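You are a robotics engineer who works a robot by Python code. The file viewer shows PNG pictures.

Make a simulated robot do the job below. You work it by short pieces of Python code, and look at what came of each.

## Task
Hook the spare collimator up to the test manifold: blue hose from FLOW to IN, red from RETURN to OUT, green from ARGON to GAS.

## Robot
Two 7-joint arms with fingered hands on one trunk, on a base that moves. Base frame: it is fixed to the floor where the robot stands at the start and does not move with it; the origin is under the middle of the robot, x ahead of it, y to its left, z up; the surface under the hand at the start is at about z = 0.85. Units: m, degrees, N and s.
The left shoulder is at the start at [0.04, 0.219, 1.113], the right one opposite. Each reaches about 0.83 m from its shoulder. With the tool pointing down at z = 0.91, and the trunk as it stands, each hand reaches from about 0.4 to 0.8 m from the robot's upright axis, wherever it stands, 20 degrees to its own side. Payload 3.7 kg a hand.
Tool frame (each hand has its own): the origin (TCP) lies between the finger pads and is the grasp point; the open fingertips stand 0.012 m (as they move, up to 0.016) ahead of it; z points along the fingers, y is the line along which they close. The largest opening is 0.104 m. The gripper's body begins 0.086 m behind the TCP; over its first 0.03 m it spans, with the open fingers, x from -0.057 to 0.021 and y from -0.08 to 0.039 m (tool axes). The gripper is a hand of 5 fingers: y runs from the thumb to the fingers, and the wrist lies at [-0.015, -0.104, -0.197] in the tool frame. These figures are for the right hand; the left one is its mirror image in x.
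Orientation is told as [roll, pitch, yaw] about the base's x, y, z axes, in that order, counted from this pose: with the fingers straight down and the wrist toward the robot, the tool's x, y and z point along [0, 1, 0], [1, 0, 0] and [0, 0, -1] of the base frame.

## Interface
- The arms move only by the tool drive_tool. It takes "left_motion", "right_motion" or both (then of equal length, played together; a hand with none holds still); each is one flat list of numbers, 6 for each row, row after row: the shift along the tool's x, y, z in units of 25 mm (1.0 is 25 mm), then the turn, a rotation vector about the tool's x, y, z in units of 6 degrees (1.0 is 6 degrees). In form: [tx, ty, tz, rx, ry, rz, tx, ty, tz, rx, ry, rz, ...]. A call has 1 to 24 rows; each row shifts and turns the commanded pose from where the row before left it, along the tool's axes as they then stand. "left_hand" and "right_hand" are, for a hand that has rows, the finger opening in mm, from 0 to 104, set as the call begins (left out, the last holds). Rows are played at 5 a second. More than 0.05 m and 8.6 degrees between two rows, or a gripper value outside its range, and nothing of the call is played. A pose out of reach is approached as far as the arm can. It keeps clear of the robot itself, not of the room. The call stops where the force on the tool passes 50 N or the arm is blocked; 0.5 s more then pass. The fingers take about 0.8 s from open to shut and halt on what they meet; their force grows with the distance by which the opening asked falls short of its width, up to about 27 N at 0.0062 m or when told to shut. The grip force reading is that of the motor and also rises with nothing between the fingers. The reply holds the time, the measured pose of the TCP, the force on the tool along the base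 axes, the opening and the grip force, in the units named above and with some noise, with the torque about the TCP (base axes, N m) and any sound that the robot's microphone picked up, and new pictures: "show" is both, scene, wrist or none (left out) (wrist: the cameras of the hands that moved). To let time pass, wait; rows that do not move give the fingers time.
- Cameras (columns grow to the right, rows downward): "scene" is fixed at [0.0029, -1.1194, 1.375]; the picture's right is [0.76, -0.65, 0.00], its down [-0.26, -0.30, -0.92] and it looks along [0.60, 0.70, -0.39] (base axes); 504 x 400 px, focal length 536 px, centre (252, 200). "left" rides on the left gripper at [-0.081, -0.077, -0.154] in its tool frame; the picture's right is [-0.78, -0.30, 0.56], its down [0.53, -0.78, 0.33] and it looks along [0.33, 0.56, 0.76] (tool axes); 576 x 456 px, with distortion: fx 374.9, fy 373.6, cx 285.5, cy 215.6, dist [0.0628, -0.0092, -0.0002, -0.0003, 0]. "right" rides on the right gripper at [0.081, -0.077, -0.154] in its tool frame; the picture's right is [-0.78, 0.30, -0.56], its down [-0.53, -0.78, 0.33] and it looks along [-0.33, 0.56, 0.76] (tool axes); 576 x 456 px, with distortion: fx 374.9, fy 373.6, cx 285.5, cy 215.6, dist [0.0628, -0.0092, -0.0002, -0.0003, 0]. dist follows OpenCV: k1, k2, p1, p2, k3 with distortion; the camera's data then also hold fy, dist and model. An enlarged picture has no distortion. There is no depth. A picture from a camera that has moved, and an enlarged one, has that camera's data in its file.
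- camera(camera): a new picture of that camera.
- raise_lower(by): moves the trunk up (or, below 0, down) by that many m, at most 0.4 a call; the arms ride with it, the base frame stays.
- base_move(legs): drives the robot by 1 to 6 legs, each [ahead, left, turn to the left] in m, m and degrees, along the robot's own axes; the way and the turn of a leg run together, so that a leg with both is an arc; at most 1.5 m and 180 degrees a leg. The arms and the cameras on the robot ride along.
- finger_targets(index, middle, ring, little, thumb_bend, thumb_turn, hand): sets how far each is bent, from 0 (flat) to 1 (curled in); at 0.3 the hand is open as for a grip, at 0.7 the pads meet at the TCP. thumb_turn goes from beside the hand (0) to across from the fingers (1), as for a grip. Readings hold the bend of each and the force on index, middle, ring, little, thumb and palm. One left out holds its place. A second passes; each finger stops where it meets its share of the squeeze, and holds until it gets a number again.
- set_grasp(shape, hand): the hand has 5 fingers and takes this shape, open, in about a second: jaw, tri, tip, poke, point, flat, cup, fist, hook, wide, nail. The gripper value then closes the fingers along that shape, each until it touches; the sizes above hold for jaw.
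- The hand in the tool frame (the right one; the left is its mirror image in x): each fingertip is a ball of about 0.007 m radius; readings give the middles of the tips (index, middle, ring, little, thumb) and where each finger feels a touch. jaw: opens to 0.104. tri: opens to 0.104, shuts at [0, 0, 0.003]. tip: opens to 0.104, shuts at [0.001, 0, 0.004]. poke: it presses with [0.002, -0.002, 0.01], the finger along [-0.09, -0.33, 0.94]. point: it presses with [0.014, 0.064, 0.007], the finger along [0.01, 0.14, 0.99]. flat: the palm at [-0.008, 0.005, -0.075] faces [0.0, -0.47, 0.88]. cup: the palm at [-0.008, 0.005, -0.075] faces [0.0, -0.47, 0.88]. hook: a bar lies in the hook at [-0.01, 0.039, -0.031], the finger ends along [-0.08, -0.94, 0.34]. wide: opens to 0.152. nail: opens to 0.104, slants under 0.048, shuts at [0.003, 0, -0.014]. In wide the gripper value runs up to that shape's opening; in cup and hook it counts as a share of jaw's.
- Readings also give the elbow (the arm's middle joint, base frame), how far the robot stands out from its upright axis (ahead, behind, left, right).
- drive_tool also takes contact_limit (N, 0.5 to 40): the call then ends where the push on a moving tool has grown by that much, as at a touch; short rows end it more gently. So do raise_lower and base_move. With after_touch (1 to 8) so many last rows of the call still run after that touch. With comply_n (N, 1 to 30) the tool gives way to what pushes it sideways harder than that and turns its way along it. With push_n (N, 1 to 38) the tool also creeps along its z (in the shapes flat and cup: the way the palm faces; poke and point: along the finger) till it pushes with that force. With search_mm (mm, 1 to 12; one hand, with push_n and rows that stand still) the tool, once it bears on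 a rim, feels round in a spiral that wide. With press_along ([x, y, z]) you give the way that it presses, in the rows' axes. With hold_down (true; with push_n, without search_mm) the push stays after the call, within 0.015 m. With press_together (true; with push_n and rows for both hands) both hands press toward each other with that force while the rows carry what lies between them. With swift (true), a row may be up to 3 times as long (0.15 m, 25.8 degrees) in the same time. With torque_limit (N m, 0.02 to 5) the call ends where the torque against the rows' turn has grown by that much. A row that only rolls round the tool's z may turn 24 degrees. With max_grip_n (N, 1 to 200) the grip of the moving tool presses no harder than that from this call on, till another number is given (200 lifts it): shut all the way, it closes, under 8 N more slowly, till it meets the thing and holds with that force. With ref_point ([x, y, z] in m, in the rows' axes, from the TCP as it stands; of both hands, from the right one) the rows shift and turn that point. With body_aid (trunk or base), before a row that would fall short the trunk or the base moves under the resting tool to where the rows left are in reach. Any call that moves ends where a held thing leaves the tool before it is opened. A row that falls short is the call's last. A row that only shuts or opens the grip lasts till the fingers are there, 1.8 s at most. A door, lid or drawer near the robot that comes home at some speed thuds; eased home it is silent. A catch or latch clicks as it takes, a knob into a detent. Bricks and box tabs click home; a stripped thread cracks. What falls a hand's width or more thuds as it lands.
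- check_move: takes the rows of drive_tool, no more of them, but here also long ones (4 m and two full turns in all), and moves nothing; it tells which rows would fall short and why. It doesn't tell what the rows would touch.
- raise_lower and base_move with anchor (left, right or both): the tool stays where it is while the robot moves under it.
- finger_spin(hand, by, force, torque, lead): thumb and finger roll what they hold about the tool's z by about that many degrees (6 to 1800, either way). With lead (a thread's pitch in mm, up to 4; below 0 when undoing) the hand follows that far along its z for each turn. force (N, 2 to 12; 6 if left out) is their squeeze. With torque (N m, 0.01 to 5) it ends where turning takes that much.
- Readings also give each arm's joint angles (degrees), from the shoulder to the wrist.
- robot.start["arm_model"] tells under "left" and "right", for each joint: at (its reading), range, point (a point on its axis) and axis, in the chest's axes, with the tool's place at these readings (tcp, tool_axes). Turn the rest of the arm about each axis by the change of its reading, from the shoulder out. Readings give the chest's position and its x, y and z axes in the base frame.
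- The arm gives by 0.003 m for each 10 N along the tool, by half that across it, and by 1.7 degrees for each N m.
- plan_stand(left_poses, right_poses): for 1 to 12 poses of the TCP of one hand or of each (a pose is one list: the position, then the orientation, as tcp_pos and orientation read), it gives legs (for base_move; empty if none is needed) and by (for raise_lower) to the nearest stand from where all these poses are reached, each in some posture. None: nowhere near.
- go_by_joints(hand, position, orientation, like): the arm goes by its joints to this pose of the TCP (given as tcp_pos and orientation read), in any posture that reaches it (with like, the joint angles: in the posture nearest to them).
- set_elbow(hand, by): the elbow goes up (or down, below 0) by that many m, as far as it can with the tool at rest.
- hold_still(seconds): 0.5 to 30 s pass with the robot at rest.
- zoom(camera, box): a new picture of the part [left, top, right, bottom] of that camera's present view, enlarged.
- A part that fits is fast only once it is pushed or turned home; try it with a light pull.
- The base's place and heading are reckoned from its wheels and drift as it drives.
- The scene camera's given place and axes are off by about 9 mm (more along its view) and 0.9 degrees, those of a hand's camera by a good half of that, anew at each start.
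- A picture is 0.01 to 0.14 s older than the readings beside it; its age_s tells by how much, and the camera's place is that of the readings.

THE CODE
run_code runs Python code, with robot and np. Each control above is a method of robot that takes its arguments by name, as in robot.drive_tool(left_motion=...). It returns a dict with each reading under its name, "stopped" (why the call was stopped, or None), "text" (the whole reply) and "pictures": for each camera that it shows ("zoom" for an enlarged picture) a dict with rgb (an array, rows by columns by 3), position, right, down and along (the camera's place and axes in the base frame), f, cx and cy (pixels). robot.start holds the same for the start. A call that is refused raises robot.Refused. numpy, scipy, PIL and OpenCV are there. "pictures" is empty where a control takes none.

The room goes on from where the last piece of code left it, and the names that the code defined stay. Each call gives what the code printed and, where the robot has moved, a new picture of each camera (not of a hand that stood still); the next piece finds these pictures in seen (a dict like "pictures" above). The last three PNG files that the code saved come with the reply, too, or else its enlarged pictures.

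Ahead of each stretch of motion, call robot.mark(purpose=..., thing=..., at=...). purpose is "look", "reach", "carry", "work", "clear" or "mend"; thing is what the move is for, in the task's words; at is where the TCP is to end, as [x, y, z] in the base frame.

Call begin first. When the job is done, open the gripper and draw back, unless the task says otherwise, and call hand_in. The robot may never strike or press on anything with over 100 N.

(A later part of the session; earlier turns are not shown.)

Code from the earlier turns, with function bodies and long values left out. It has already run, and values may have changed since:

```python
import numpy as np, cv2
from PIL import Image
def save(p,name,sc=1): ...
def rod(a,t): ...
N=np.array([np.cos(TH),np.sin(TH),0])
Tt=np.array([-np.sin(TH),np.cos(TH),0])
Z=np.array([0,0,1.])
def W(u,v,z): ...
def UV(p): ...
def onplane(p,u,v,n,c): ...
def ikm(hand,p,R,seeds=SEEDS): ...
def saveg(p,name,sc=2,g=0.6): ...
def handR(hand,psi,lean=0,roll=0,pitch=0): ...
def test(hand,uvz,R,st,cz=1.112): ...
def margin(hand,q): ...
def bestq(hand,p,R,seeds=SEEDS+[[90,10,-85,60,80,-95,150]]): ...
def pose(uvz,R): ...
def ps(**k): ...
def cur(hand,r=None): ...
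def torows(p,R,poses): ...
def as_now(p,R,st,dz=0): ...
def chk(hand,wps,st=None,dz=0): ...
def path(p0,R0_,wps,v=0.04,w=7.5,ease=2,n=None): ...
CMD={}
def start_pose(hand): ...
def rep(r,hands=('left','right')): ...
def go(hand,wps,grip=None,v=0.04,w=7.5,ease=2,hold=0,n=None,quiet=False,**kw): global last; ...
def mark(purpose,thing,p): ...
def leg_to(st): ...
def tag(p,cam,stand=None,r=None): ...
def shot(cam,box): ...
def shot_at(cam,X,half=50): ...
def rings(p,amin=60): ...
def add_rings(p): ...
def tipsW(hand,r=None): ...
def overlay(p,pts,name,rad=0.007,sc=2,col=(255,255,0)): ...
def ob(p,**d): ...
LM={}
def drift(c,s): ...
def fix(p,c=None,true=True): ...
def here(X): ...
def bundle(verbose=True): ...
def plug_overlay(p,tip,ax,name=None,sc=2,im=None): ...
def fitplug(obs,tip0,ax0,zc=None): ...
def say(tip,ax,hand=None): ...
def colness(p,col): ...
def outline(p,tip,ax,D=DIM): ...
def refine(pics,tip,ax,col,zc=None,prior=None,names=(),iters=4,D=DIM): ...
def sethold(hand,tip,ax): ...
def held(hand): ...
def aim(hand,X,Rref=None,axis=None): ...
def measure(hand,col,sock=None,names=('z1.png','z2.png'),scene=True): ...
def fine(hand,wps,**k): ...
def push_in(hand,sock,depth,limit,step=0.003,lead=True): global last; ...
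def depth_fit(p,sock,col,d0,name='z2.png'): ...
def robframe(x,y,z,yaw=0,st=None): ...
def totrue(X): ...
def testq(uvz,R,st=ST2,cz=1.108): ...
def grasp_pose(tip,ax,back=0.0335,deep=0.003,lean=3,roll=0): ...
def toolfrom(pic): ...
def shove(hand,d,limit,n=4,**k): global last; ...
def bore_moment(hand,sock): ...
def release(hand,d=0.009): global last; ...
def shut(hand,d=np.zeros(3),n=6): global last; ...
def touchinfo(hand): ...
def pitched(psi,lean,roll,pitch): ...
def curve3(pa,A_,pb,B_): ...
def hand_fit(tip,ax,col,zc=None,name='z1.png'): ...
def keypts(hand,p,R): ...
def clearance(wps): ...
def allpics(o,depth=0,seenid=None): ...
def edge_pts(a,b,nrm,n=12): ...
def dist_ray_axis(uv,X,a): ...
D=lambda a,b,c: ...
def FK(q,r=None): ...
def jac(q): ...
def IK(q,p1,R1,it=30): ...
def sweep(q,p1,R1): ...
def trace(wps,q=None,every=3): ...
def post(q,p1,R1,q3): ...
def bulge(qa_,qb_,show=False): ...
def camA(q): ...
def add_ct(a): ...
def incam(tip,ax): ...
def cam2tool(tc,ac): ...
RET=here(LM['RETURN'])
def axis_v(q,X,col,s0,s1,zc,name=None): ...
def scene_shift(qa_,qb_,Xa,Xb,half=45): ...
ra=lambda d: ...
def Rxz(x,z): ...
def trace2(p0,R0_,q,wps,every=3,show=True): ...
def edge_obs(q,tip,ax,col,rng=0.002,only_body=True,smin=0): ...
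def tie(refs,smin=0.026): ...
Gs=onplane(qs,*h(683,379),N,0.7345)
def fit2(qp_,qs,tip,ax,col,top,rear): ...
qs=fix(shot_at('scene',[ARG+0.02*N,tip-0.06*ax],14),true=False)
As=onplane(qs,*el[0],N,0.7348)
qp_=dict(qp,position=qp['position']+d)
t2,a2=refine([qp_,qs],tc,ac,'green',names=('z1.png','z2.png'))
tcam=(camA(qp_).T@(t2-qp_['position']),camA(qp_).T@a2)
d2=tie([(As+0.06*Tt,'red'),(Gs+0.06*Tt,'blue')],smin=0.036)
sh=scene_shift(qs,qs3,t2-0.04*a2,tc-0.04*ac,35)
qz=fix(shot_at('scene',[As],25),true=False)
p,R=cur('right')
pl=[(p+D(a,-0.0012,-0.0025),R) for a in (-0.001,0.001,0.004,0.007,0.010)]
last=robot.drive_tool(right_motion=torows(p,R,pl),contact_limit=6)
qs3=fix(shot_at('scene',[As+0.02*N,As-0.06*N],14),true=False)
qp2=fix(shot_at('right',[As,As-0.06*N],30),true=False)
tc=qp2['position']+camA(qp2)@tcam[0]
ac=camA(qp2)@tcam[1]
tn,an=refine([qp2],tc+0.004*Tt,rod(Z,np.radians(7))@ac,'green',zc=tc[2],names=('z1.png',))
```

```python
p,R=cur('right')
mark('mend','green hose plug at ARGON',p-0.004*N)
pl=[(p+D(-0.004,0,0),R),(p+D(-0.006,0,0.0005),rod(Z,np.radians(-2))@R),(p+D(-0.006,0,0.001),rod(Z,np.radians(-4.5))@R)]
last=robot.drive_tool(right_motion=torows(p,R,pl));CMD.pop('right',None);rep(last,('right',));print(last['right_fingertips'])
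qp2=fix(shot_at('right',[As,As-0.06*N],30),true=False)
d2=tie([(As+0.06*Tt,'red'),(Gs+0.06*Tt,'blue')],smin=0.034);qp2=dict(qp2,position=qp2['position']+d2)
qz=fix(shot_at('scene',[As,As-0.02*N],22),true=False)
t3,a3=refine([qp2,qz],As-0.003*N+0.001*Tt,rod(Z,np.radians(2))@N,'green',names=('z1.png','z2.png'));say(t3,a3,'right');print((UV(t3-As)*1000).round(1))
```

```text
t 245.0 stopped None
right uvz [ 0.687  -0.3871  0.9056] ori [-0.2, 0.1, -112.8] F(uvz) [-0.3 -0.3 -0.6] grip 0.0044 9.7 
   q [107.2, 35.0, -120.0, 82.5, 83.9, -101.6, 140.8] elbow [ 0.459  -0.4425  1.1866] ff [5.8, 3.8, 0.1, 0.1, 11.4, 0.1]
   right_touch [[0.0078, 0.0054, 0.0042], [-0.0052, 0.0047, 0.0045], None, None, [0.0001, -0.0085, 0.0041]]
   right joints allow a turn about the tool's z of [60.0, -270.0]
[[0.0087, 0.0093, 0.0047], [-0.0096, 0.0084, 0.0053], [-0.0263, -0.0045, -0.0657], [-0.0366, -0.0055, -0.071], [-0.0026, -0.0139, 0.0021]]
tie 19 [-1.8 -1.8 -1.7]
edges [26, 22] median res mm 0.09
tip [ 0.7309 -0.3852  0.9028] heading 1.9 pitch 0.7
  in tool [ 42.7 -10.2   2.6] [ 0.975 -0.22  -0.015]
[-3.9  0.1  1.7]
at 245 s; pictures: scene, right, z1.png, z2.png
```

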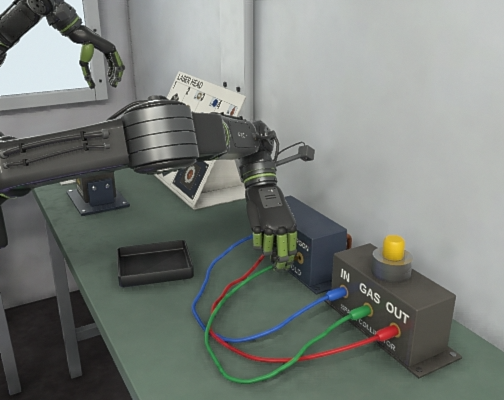

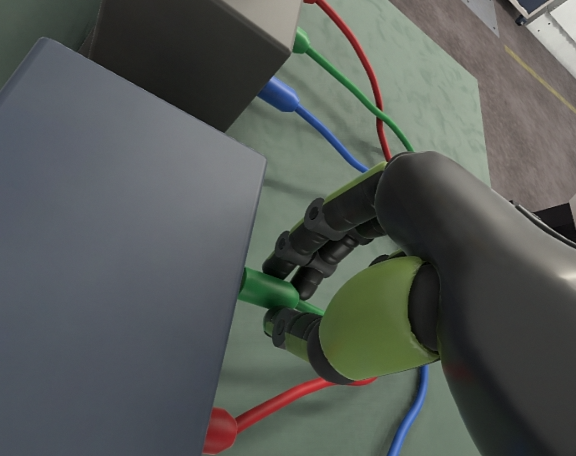

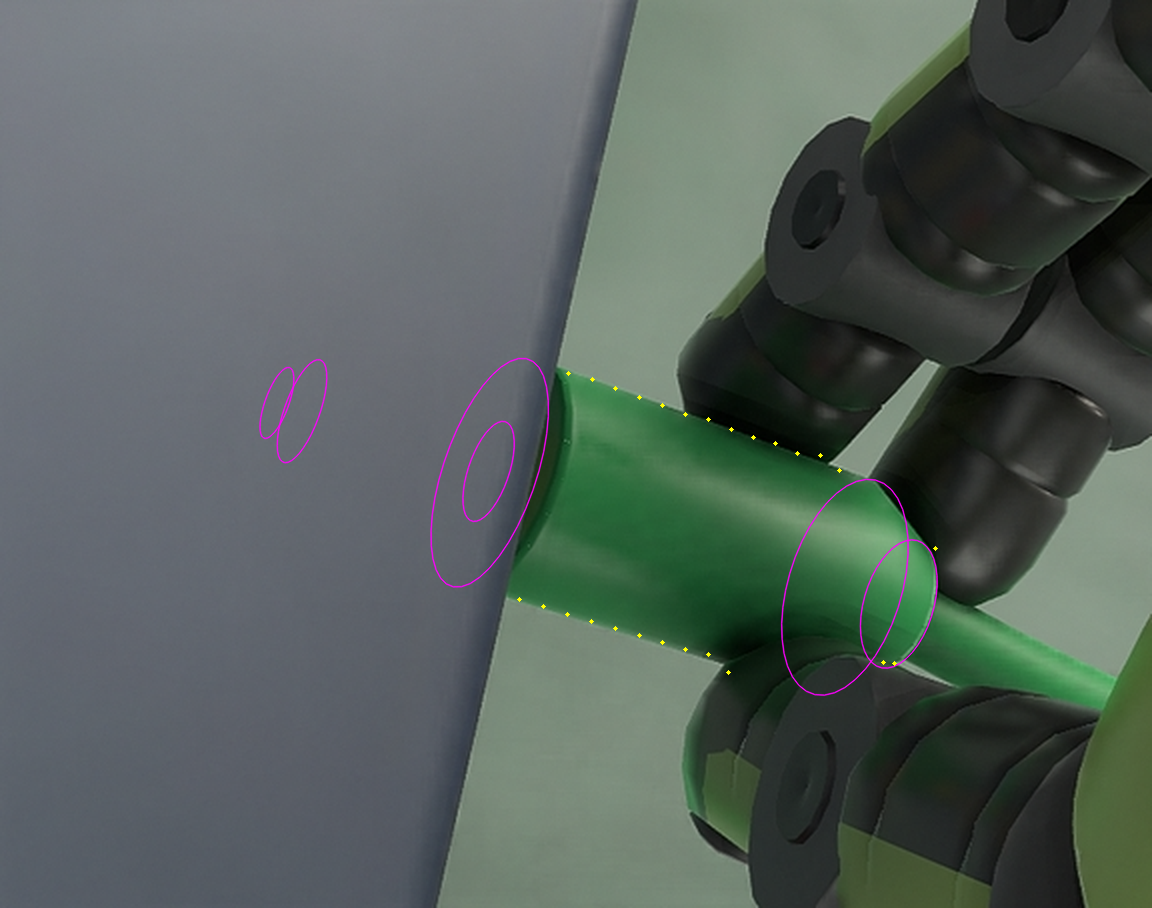

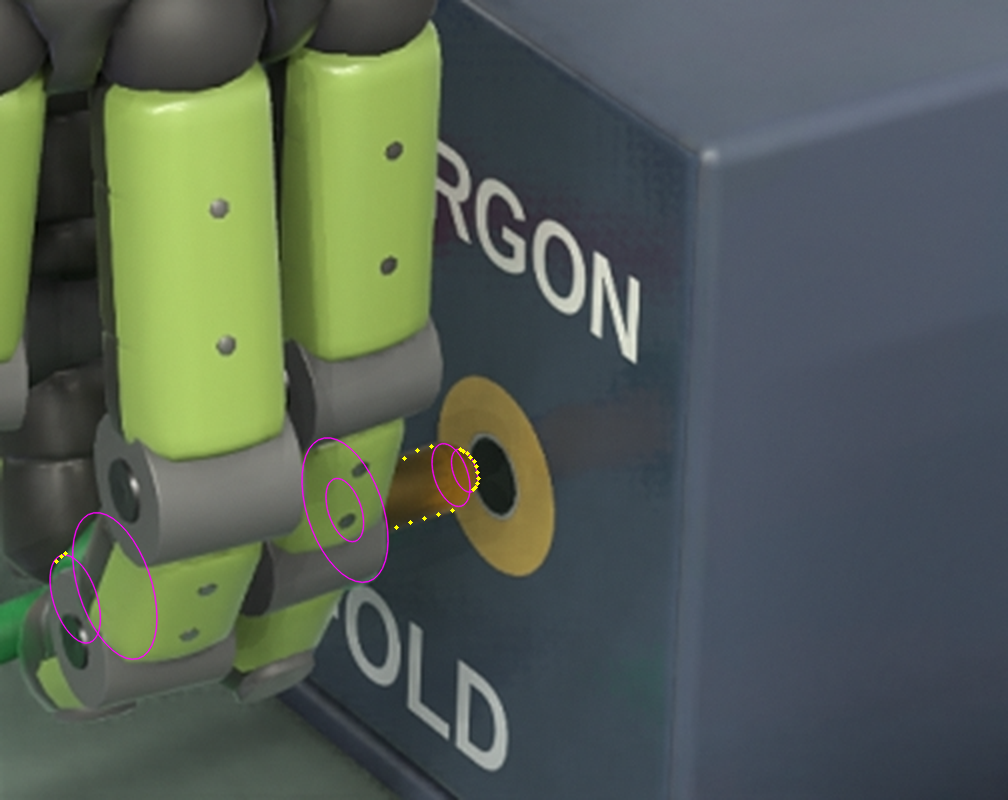

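```python
p,R=cur('right')
mark('work','green hose plug into ARGON',p+D(0.02,0,-0.0016))
pl=[(p+D(a,-0.0003,-0.0017),R) for a in (0.001,0.0025,0.004,0.0055,0.007,0.009,0.011)]
last=robot.drive_tool(right_motion=torows(p,R,pl),contact_limit=3);CMD.pop('right',None);rep(last,('right',))
print((UV(cur('right')[0]-p)*1000).round(1),last['right_fingertips']);bore_moment('right','ARGON')
qz=fix(shot_at('scene',[As,As-0.02*N],22),true=False);plug_overlay(qz,As+0.007*N,N,'z2.png');None
```

```text
t 246.9 stopped None
right uvz [ 0.6971 -0.3874  0.9036] ori [-0.2, 0.1, -112.8] F(uvz) [-2.  -0.4 -0.1] grip 0.0044 13.7 
   q [106.2, 33.5, -119.7, 79.2, 83.6, -101.2, 139.2] elbow [ 0.4663 -0.4412  1.1825] ff [6.7, 3.9, 0.0, 0.0, 12.7, 0.0]
   right_touch [[0.0075, 0.0051, 0.0032], [-0.0053, 0.0044, 0.0047], None, None, [-0.0014, -0.0087, 0.0031]]
   right joints allow a turn about the tool's z of [70.0, -240.0]
[10.1 -0.3 -2. ] [[0.0087, 0.0093, 0.0047], [-0.0095, 0.0084, 0.0046], [-0.0263, -0.0045, -0.0657], [-0.0366, -0.0055, -0.071], [-0.0026, -0.0139, 0.0021]]
F [-2.  -0.4 -0.1] moment at bore [-0.01  -0.002  0.003]
at 247 s; pictures: scene, right, z2.png
```

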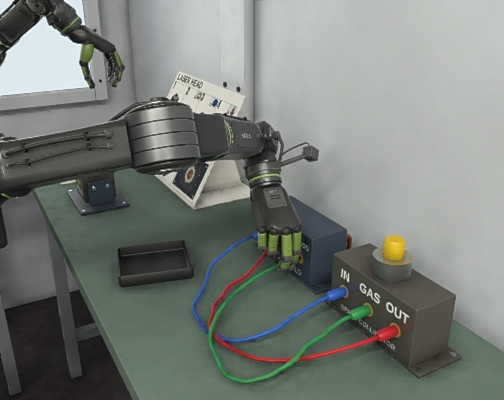

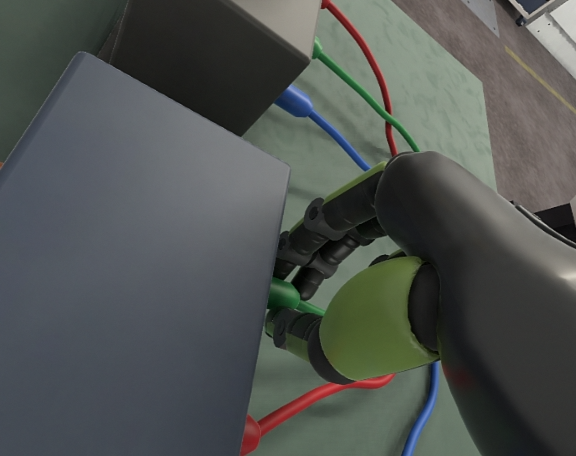

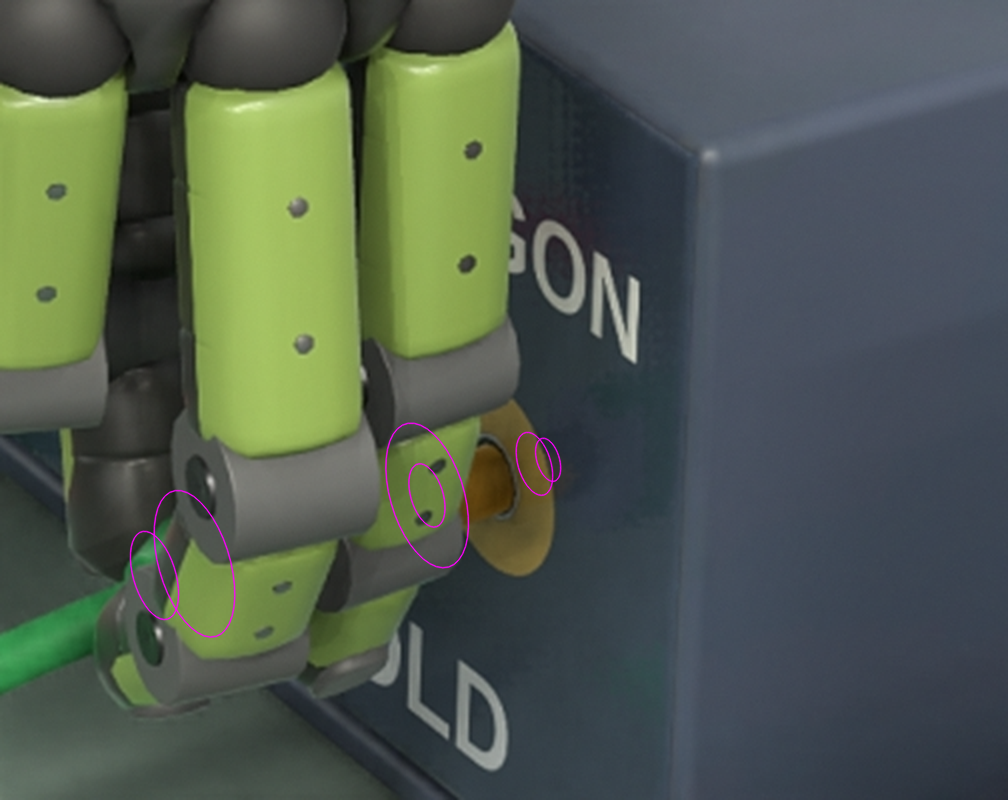

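```python
p,R=cur('right')
pl=[(p+D(d,0.07*d,0.085*d),R) for d in (0.004,0.008,0.012,0.015,0.018,0.021)]
last=robot.drive_tool(right_motion=torows(p,R,pl),max_grip_n=20,contact_limit=25);CMD.pop('right',None);rep(last,('right',))
print(last['right_fingertips']);bore_moment('right','ARGON')
qz=fix(shot_at('scene',[As,As-0.02*N],22),true=False);plug_overlay(qz,As+0.016*N,N,'z2.png');None
```

```text
t 248.5 stopped None
right uvz [ 0.7095 -0.3871  0.9048] ori [-0.9, -0.2, -113.1] F(uvz) [-20.9  -1.9  -0.9] grip 0.0013 20.1 
   q [104.6, 30.4, -119.1, 72.4, 83.9, -101.5, 135.5] elbow [ 0.4764 -0.4244  1.1757] ff [11.1, 19.5, 0.0, 0.0, 21.2, 0.0]
   right_touch [[0.0062, 0.0038, 0.004], [-0.0056, 0.0043, 0.0052], None, None, [-0.0027, -0.0096, 0.0038]]
   right joints allow a turn about the tool's z of [50.0, -220.0]
   heard snap
[[0.0061, 0.0088, 0.0053], [-0.0063, 0.008, 0.0047], [-0.0263, -0.0045, -0.0657], [-0.0366, -0.0055, -0.071], [-0.0043, -0.0148, 0.0025]]
F [-20.9  -1.9  -0.9] moment at bore [-0.038 -0.032 -0.082]
at 248 s; pictures: scene, right, left, z2.png
```

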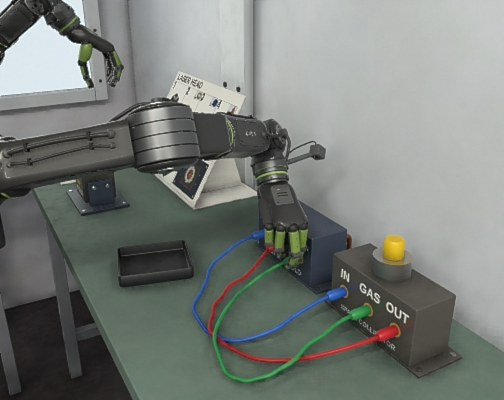

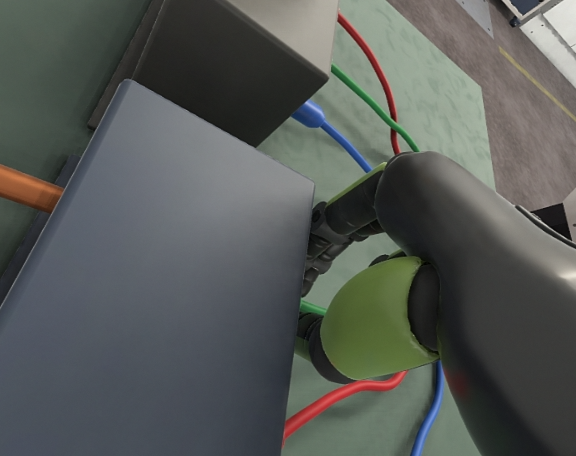

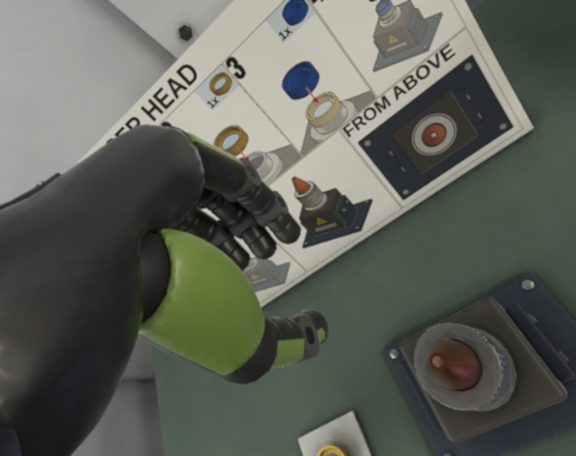

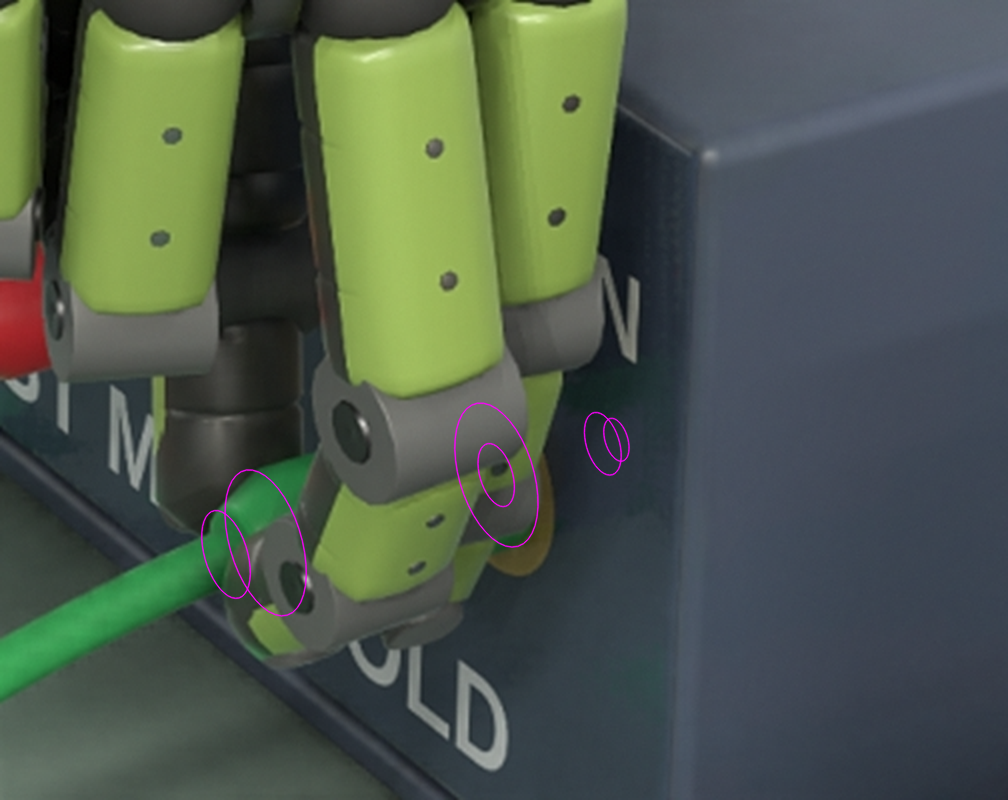

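```python
mark('work','green hose plug at ARGON, light pull',cur('right')[0]-0.006*N)
p,R=cur('right')
last=robot.drive_tool(right_motion=torows(p,R,[(p+D(-0.008,-0.0007,-0.0008),R),(p+D(-0.0155,-0.0014,-0.0017),R),(p+D(-0.0155,-0.0014,-0.0017),R)]));CMD.pop('right',None)
print('pull',UV(last['right_wrist_force']).round(1),last.get('heard'),(UV(cur('right')[0]-p)*1000).round(1))
p,R=cur('right')
out=[(p+D(-0.010,0.001,0.04),R),(W(0.65,-0.385,1.02),handR('right',8,0,0)),(W(0.58,-0.37,1.10),handR('right',40,0,-12))]
print(chk('right',out));trace2(p,R,np.array(last['right_joint angles']),out,2)
```

```text
pull [ 6.7 -0.1 -0.8] None [-1.2  1.2 -0.4]
every row is in reach | right fingertips at the last pose, as now bent (base frame): [[0.497, -0.488, 1.096], [0.485, -0.494, 1.097], [0.455, -0.48, 1.163], [0.444, -0.483, 1.168], [0.479, -0.472, 1.094]]
0 [ 0.706 -0.386  0.915] [ 107.   33. -120.   77.   84. -101.  138.] elbow [ 0.47  -0.431  1.187] 
2 [ 0.686 -0.385  0.969] [ 118.   35. -125.   86.   88. -101.  134.] elbow [ 0.445 -0.442  1.232] 
4 [ 0.649 -0.385  1.022] [ 130.   42. -126.  100.   87. -101.  125.] elbow [ 0.398 -0.472  1.265] 
6 [ 0.618 -0.381  1.061] [ 140.   46. -127.  112.   84. -101.  119.] elbow [ 0.359 -0.488  1.284] 
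8 [ 0.591 -0.374  1.091] [ 148.   51. -126.  122.   81. -101.  111.] elbow [ 0.325 -0.504  1.289] 
10 [ 0.58 -0.37  1.1 ] [ 150.   53. -125.  127.   79. -100.  107.] elbow [ 0.311 -0.512  1.287]
at 249 s; pictures: scene, left
```

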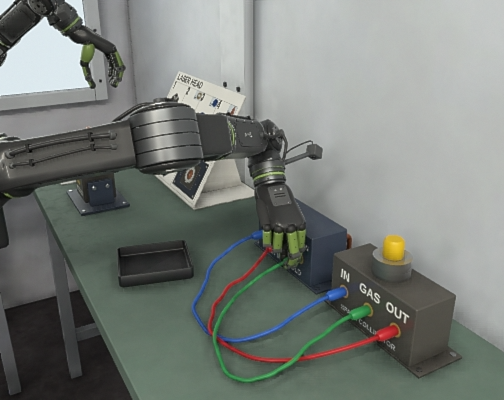

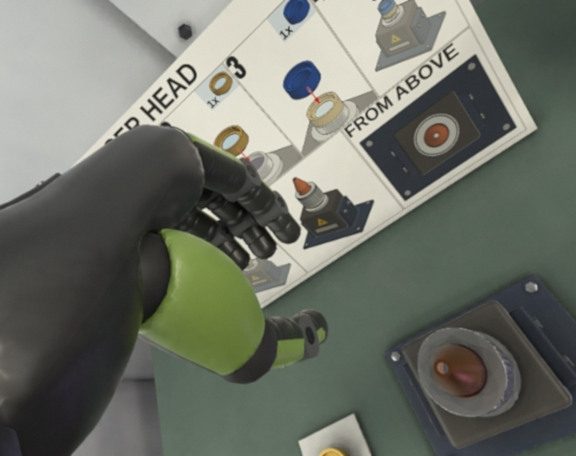

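```python
mark('clear','green hose plug at ARGON',out[-1][0])
last=robot.drive_tool(right_motion=torows(p,R,[(p,R)]+path(p,R,out[:1],n=2,ease=0)),right_hand=32);CMD['right']=out[0]
go('right',out[1:],grip=70,v=0.035,ease=1)
for s_,c_ in (('FLOW','blue'),('RETURN','red'),('ARGON','green'),('IN','blue'),('GAS','green'),('OUT','red')):
    X=here(LM[s_]);print(s_,end=' ');depth_fit(shot_at('scene',[X,X-0.05*N],12),s_,c_,0.01,'z3.png')
save(shot('scene',[240,195,340,275]),'z1.png',2);save(shot('scene',[315,262,425,350]),'z2.png',2)
pf=robot.camera(camera='scene')['pictures']['scene'];p0=robot.start['pictures']['scene']
Image.fromarray(np.hstack([p0['rgb'],pf['rgb']])).resize((1512,600),Image.LANCZOS).save('s.png')
```

```text
t 254.3 stopped None
right uvz [ 0.5799 -0.3687  1.1002] ori [0.1, -11.9, -61.8] F(uvz) [ 0.2  0.4 -0.1] grip 0.0695 0.0 
   q [142.2, 54.9, -115.8, 126.6, 76.8, -105.7, 105.6] elbow [ 0.3237 -0.5199  1.2658] ff [0.1, 0.0, 0.0, 0.0, 0.1, 0.0]
   right joints allow a turn about the tool's z of [80.0, -250.0]
   rows 9 err mm [-0.1  1.3  0.2] deg [ 0.1 -0.   0.2]
FLOW depth mm 16.0 score 0.74
RETURN depth mm 15.6 score 0.84
ARGON depth mm 15.8 score 0.90
IN depth mm 15.4 score 0.98
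GAS depth mm 15.0 score 0.84
OUT depth mm 15.4 score 0.86
at 254 s; pictures: scene, right, z1.png, z2.png, s.png
```

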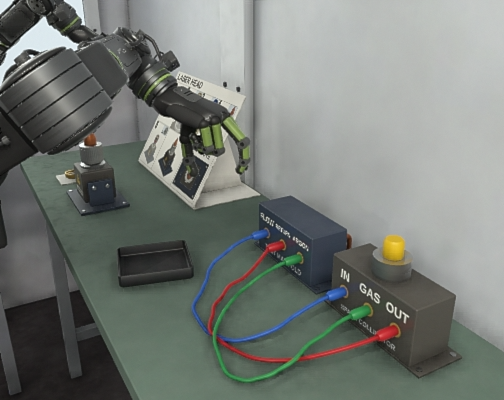

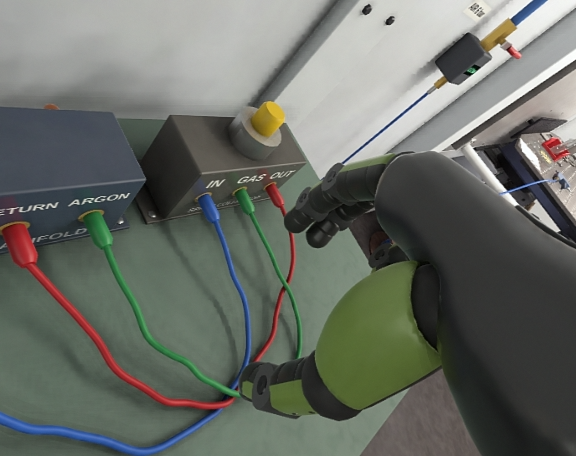

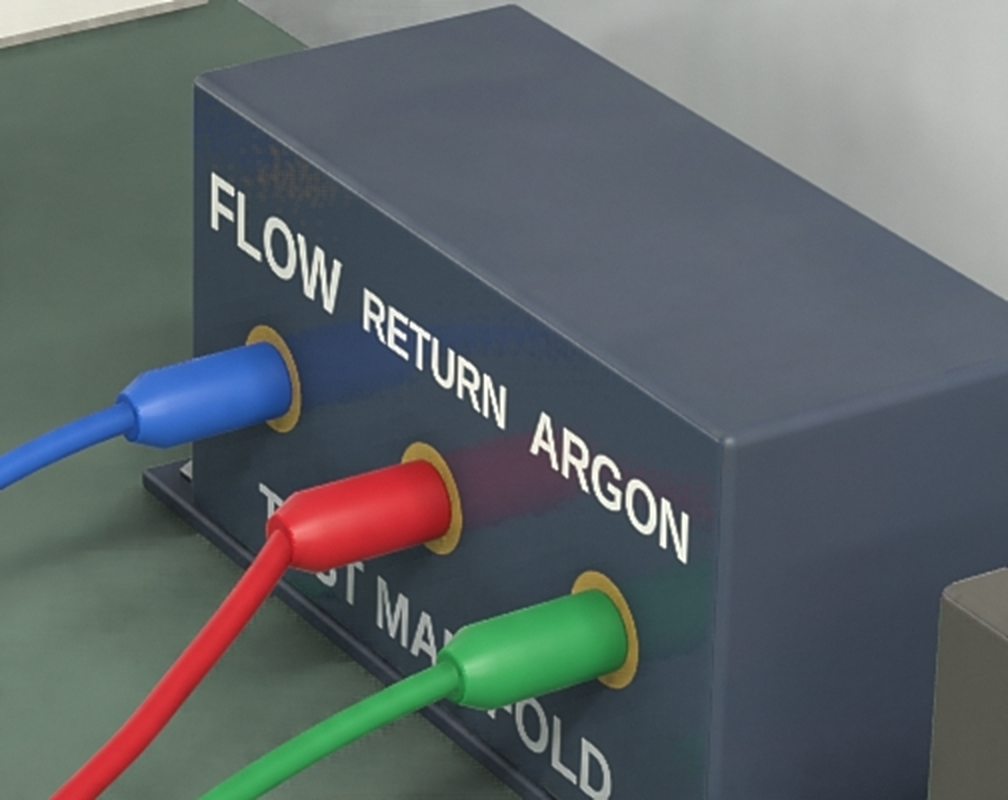

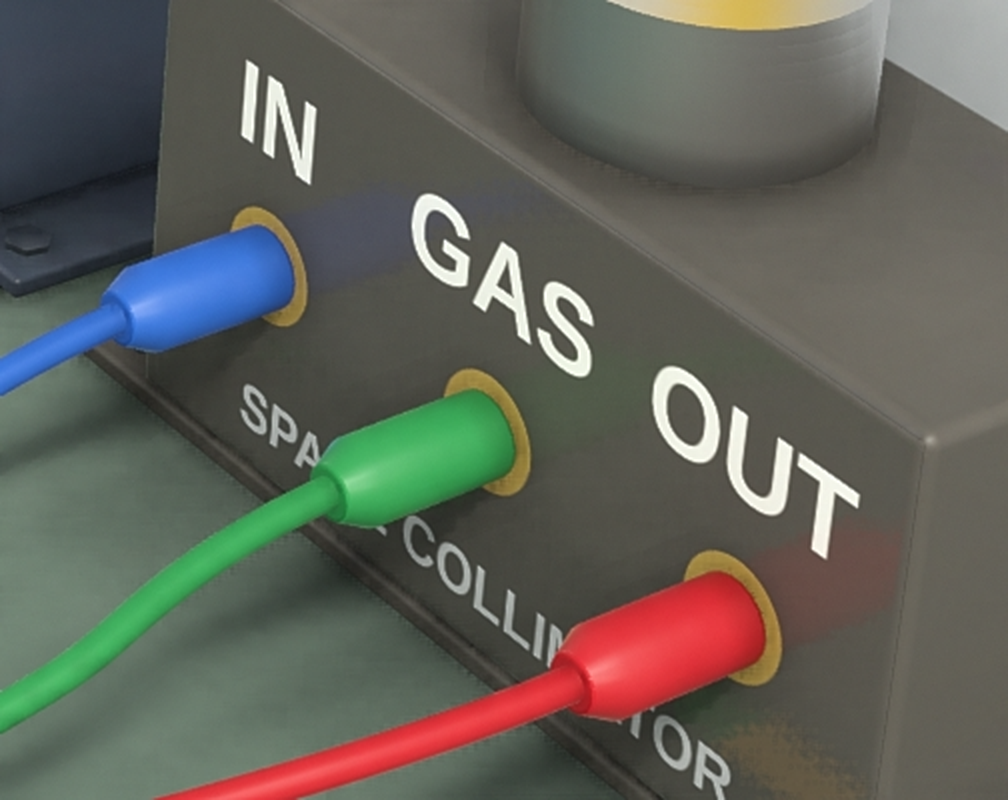

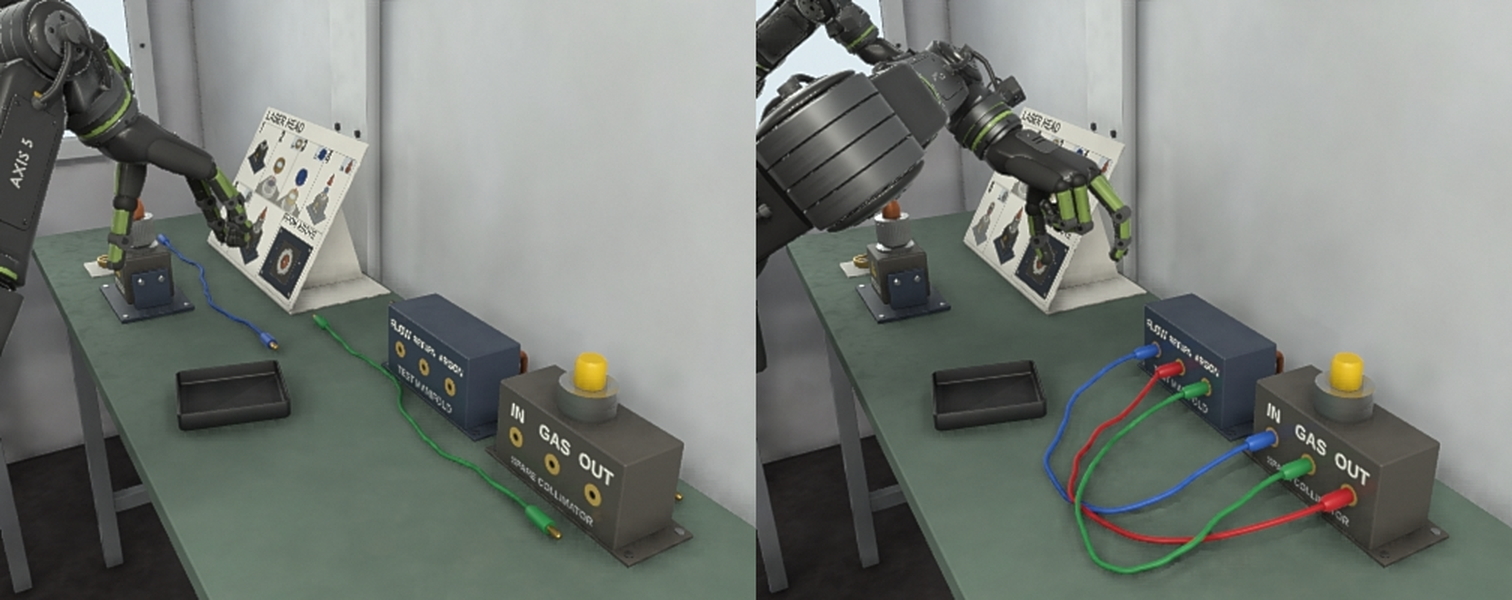

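```python
q=shot_at('right',[here(LM['IN']),here(LM['OUT']),here(LM['IN'])-0.04*N,here(LM['OUT'])-0.04*N],12);save(q,'z1.png',2)
for s_,c_ in (('IN','blue'),('GAS','green'),('OUT','red')):
    X=here(LM[s_]);print(s_,end=' ');depth_fit(shot_at('right',[X,X-0.04*N],25),s_,c_,0.01,'z2.png')
```

```text
IN depth mm 14.4 score 0.78
GAS depth mm 14.0 score 0.78
OUT depth mm 13.8 score 0.42
at 254 s; pictures: z1.png, z2.png
```

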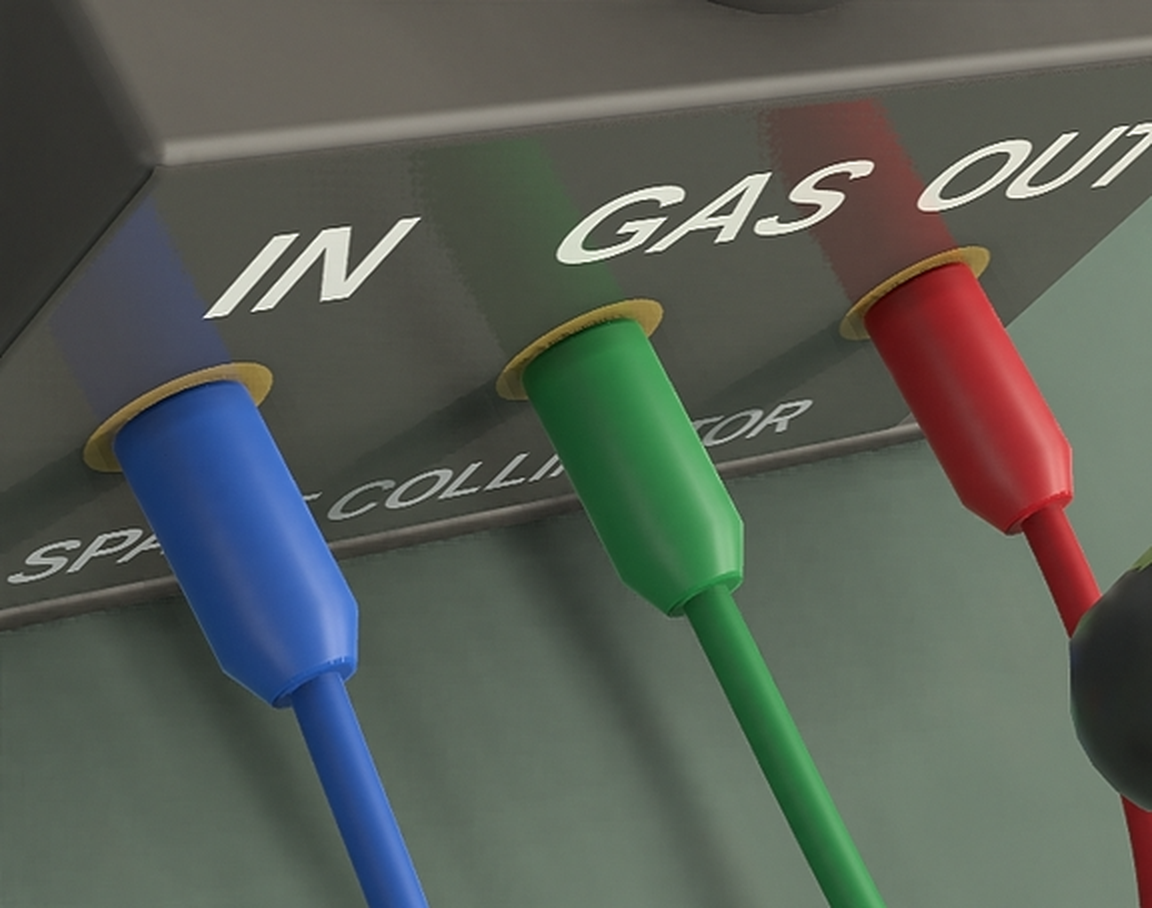

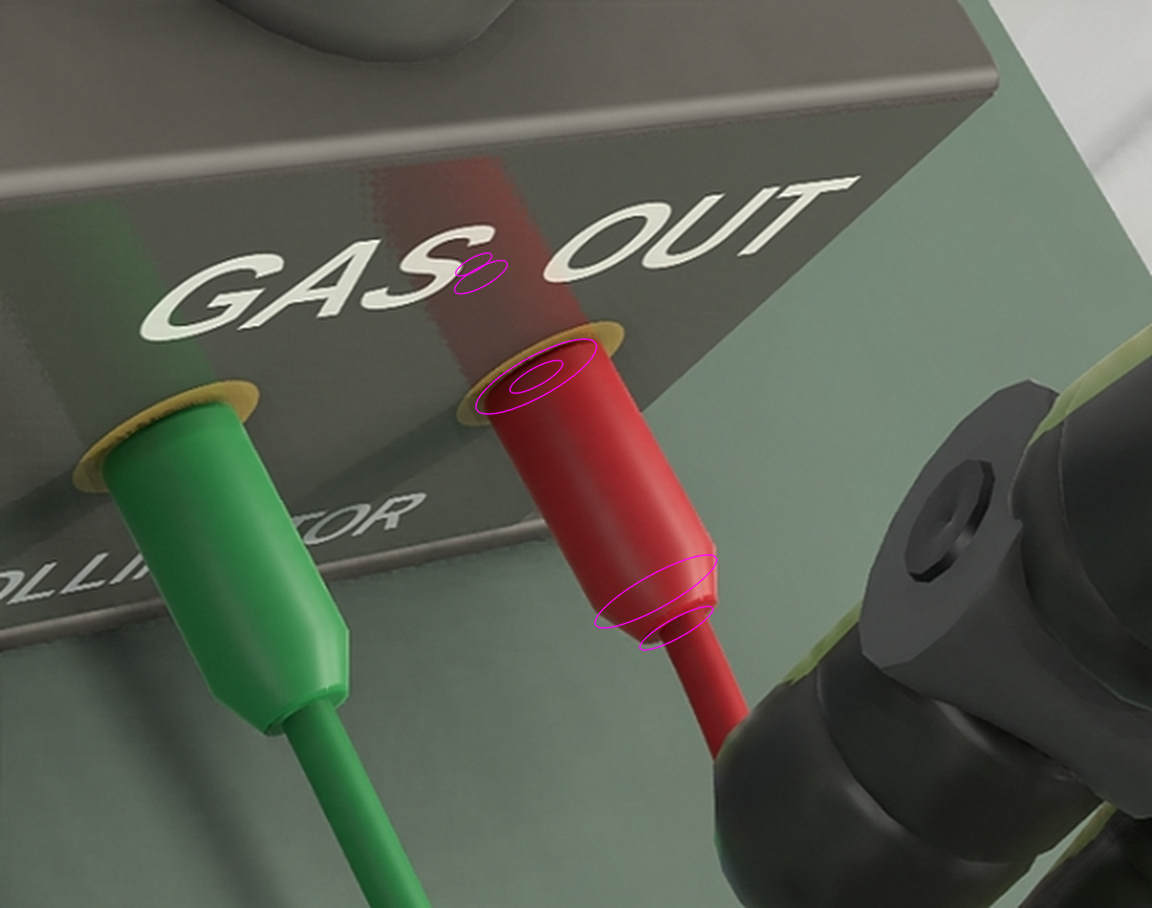

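Request:
hand_in()

```text
Handed in.
```

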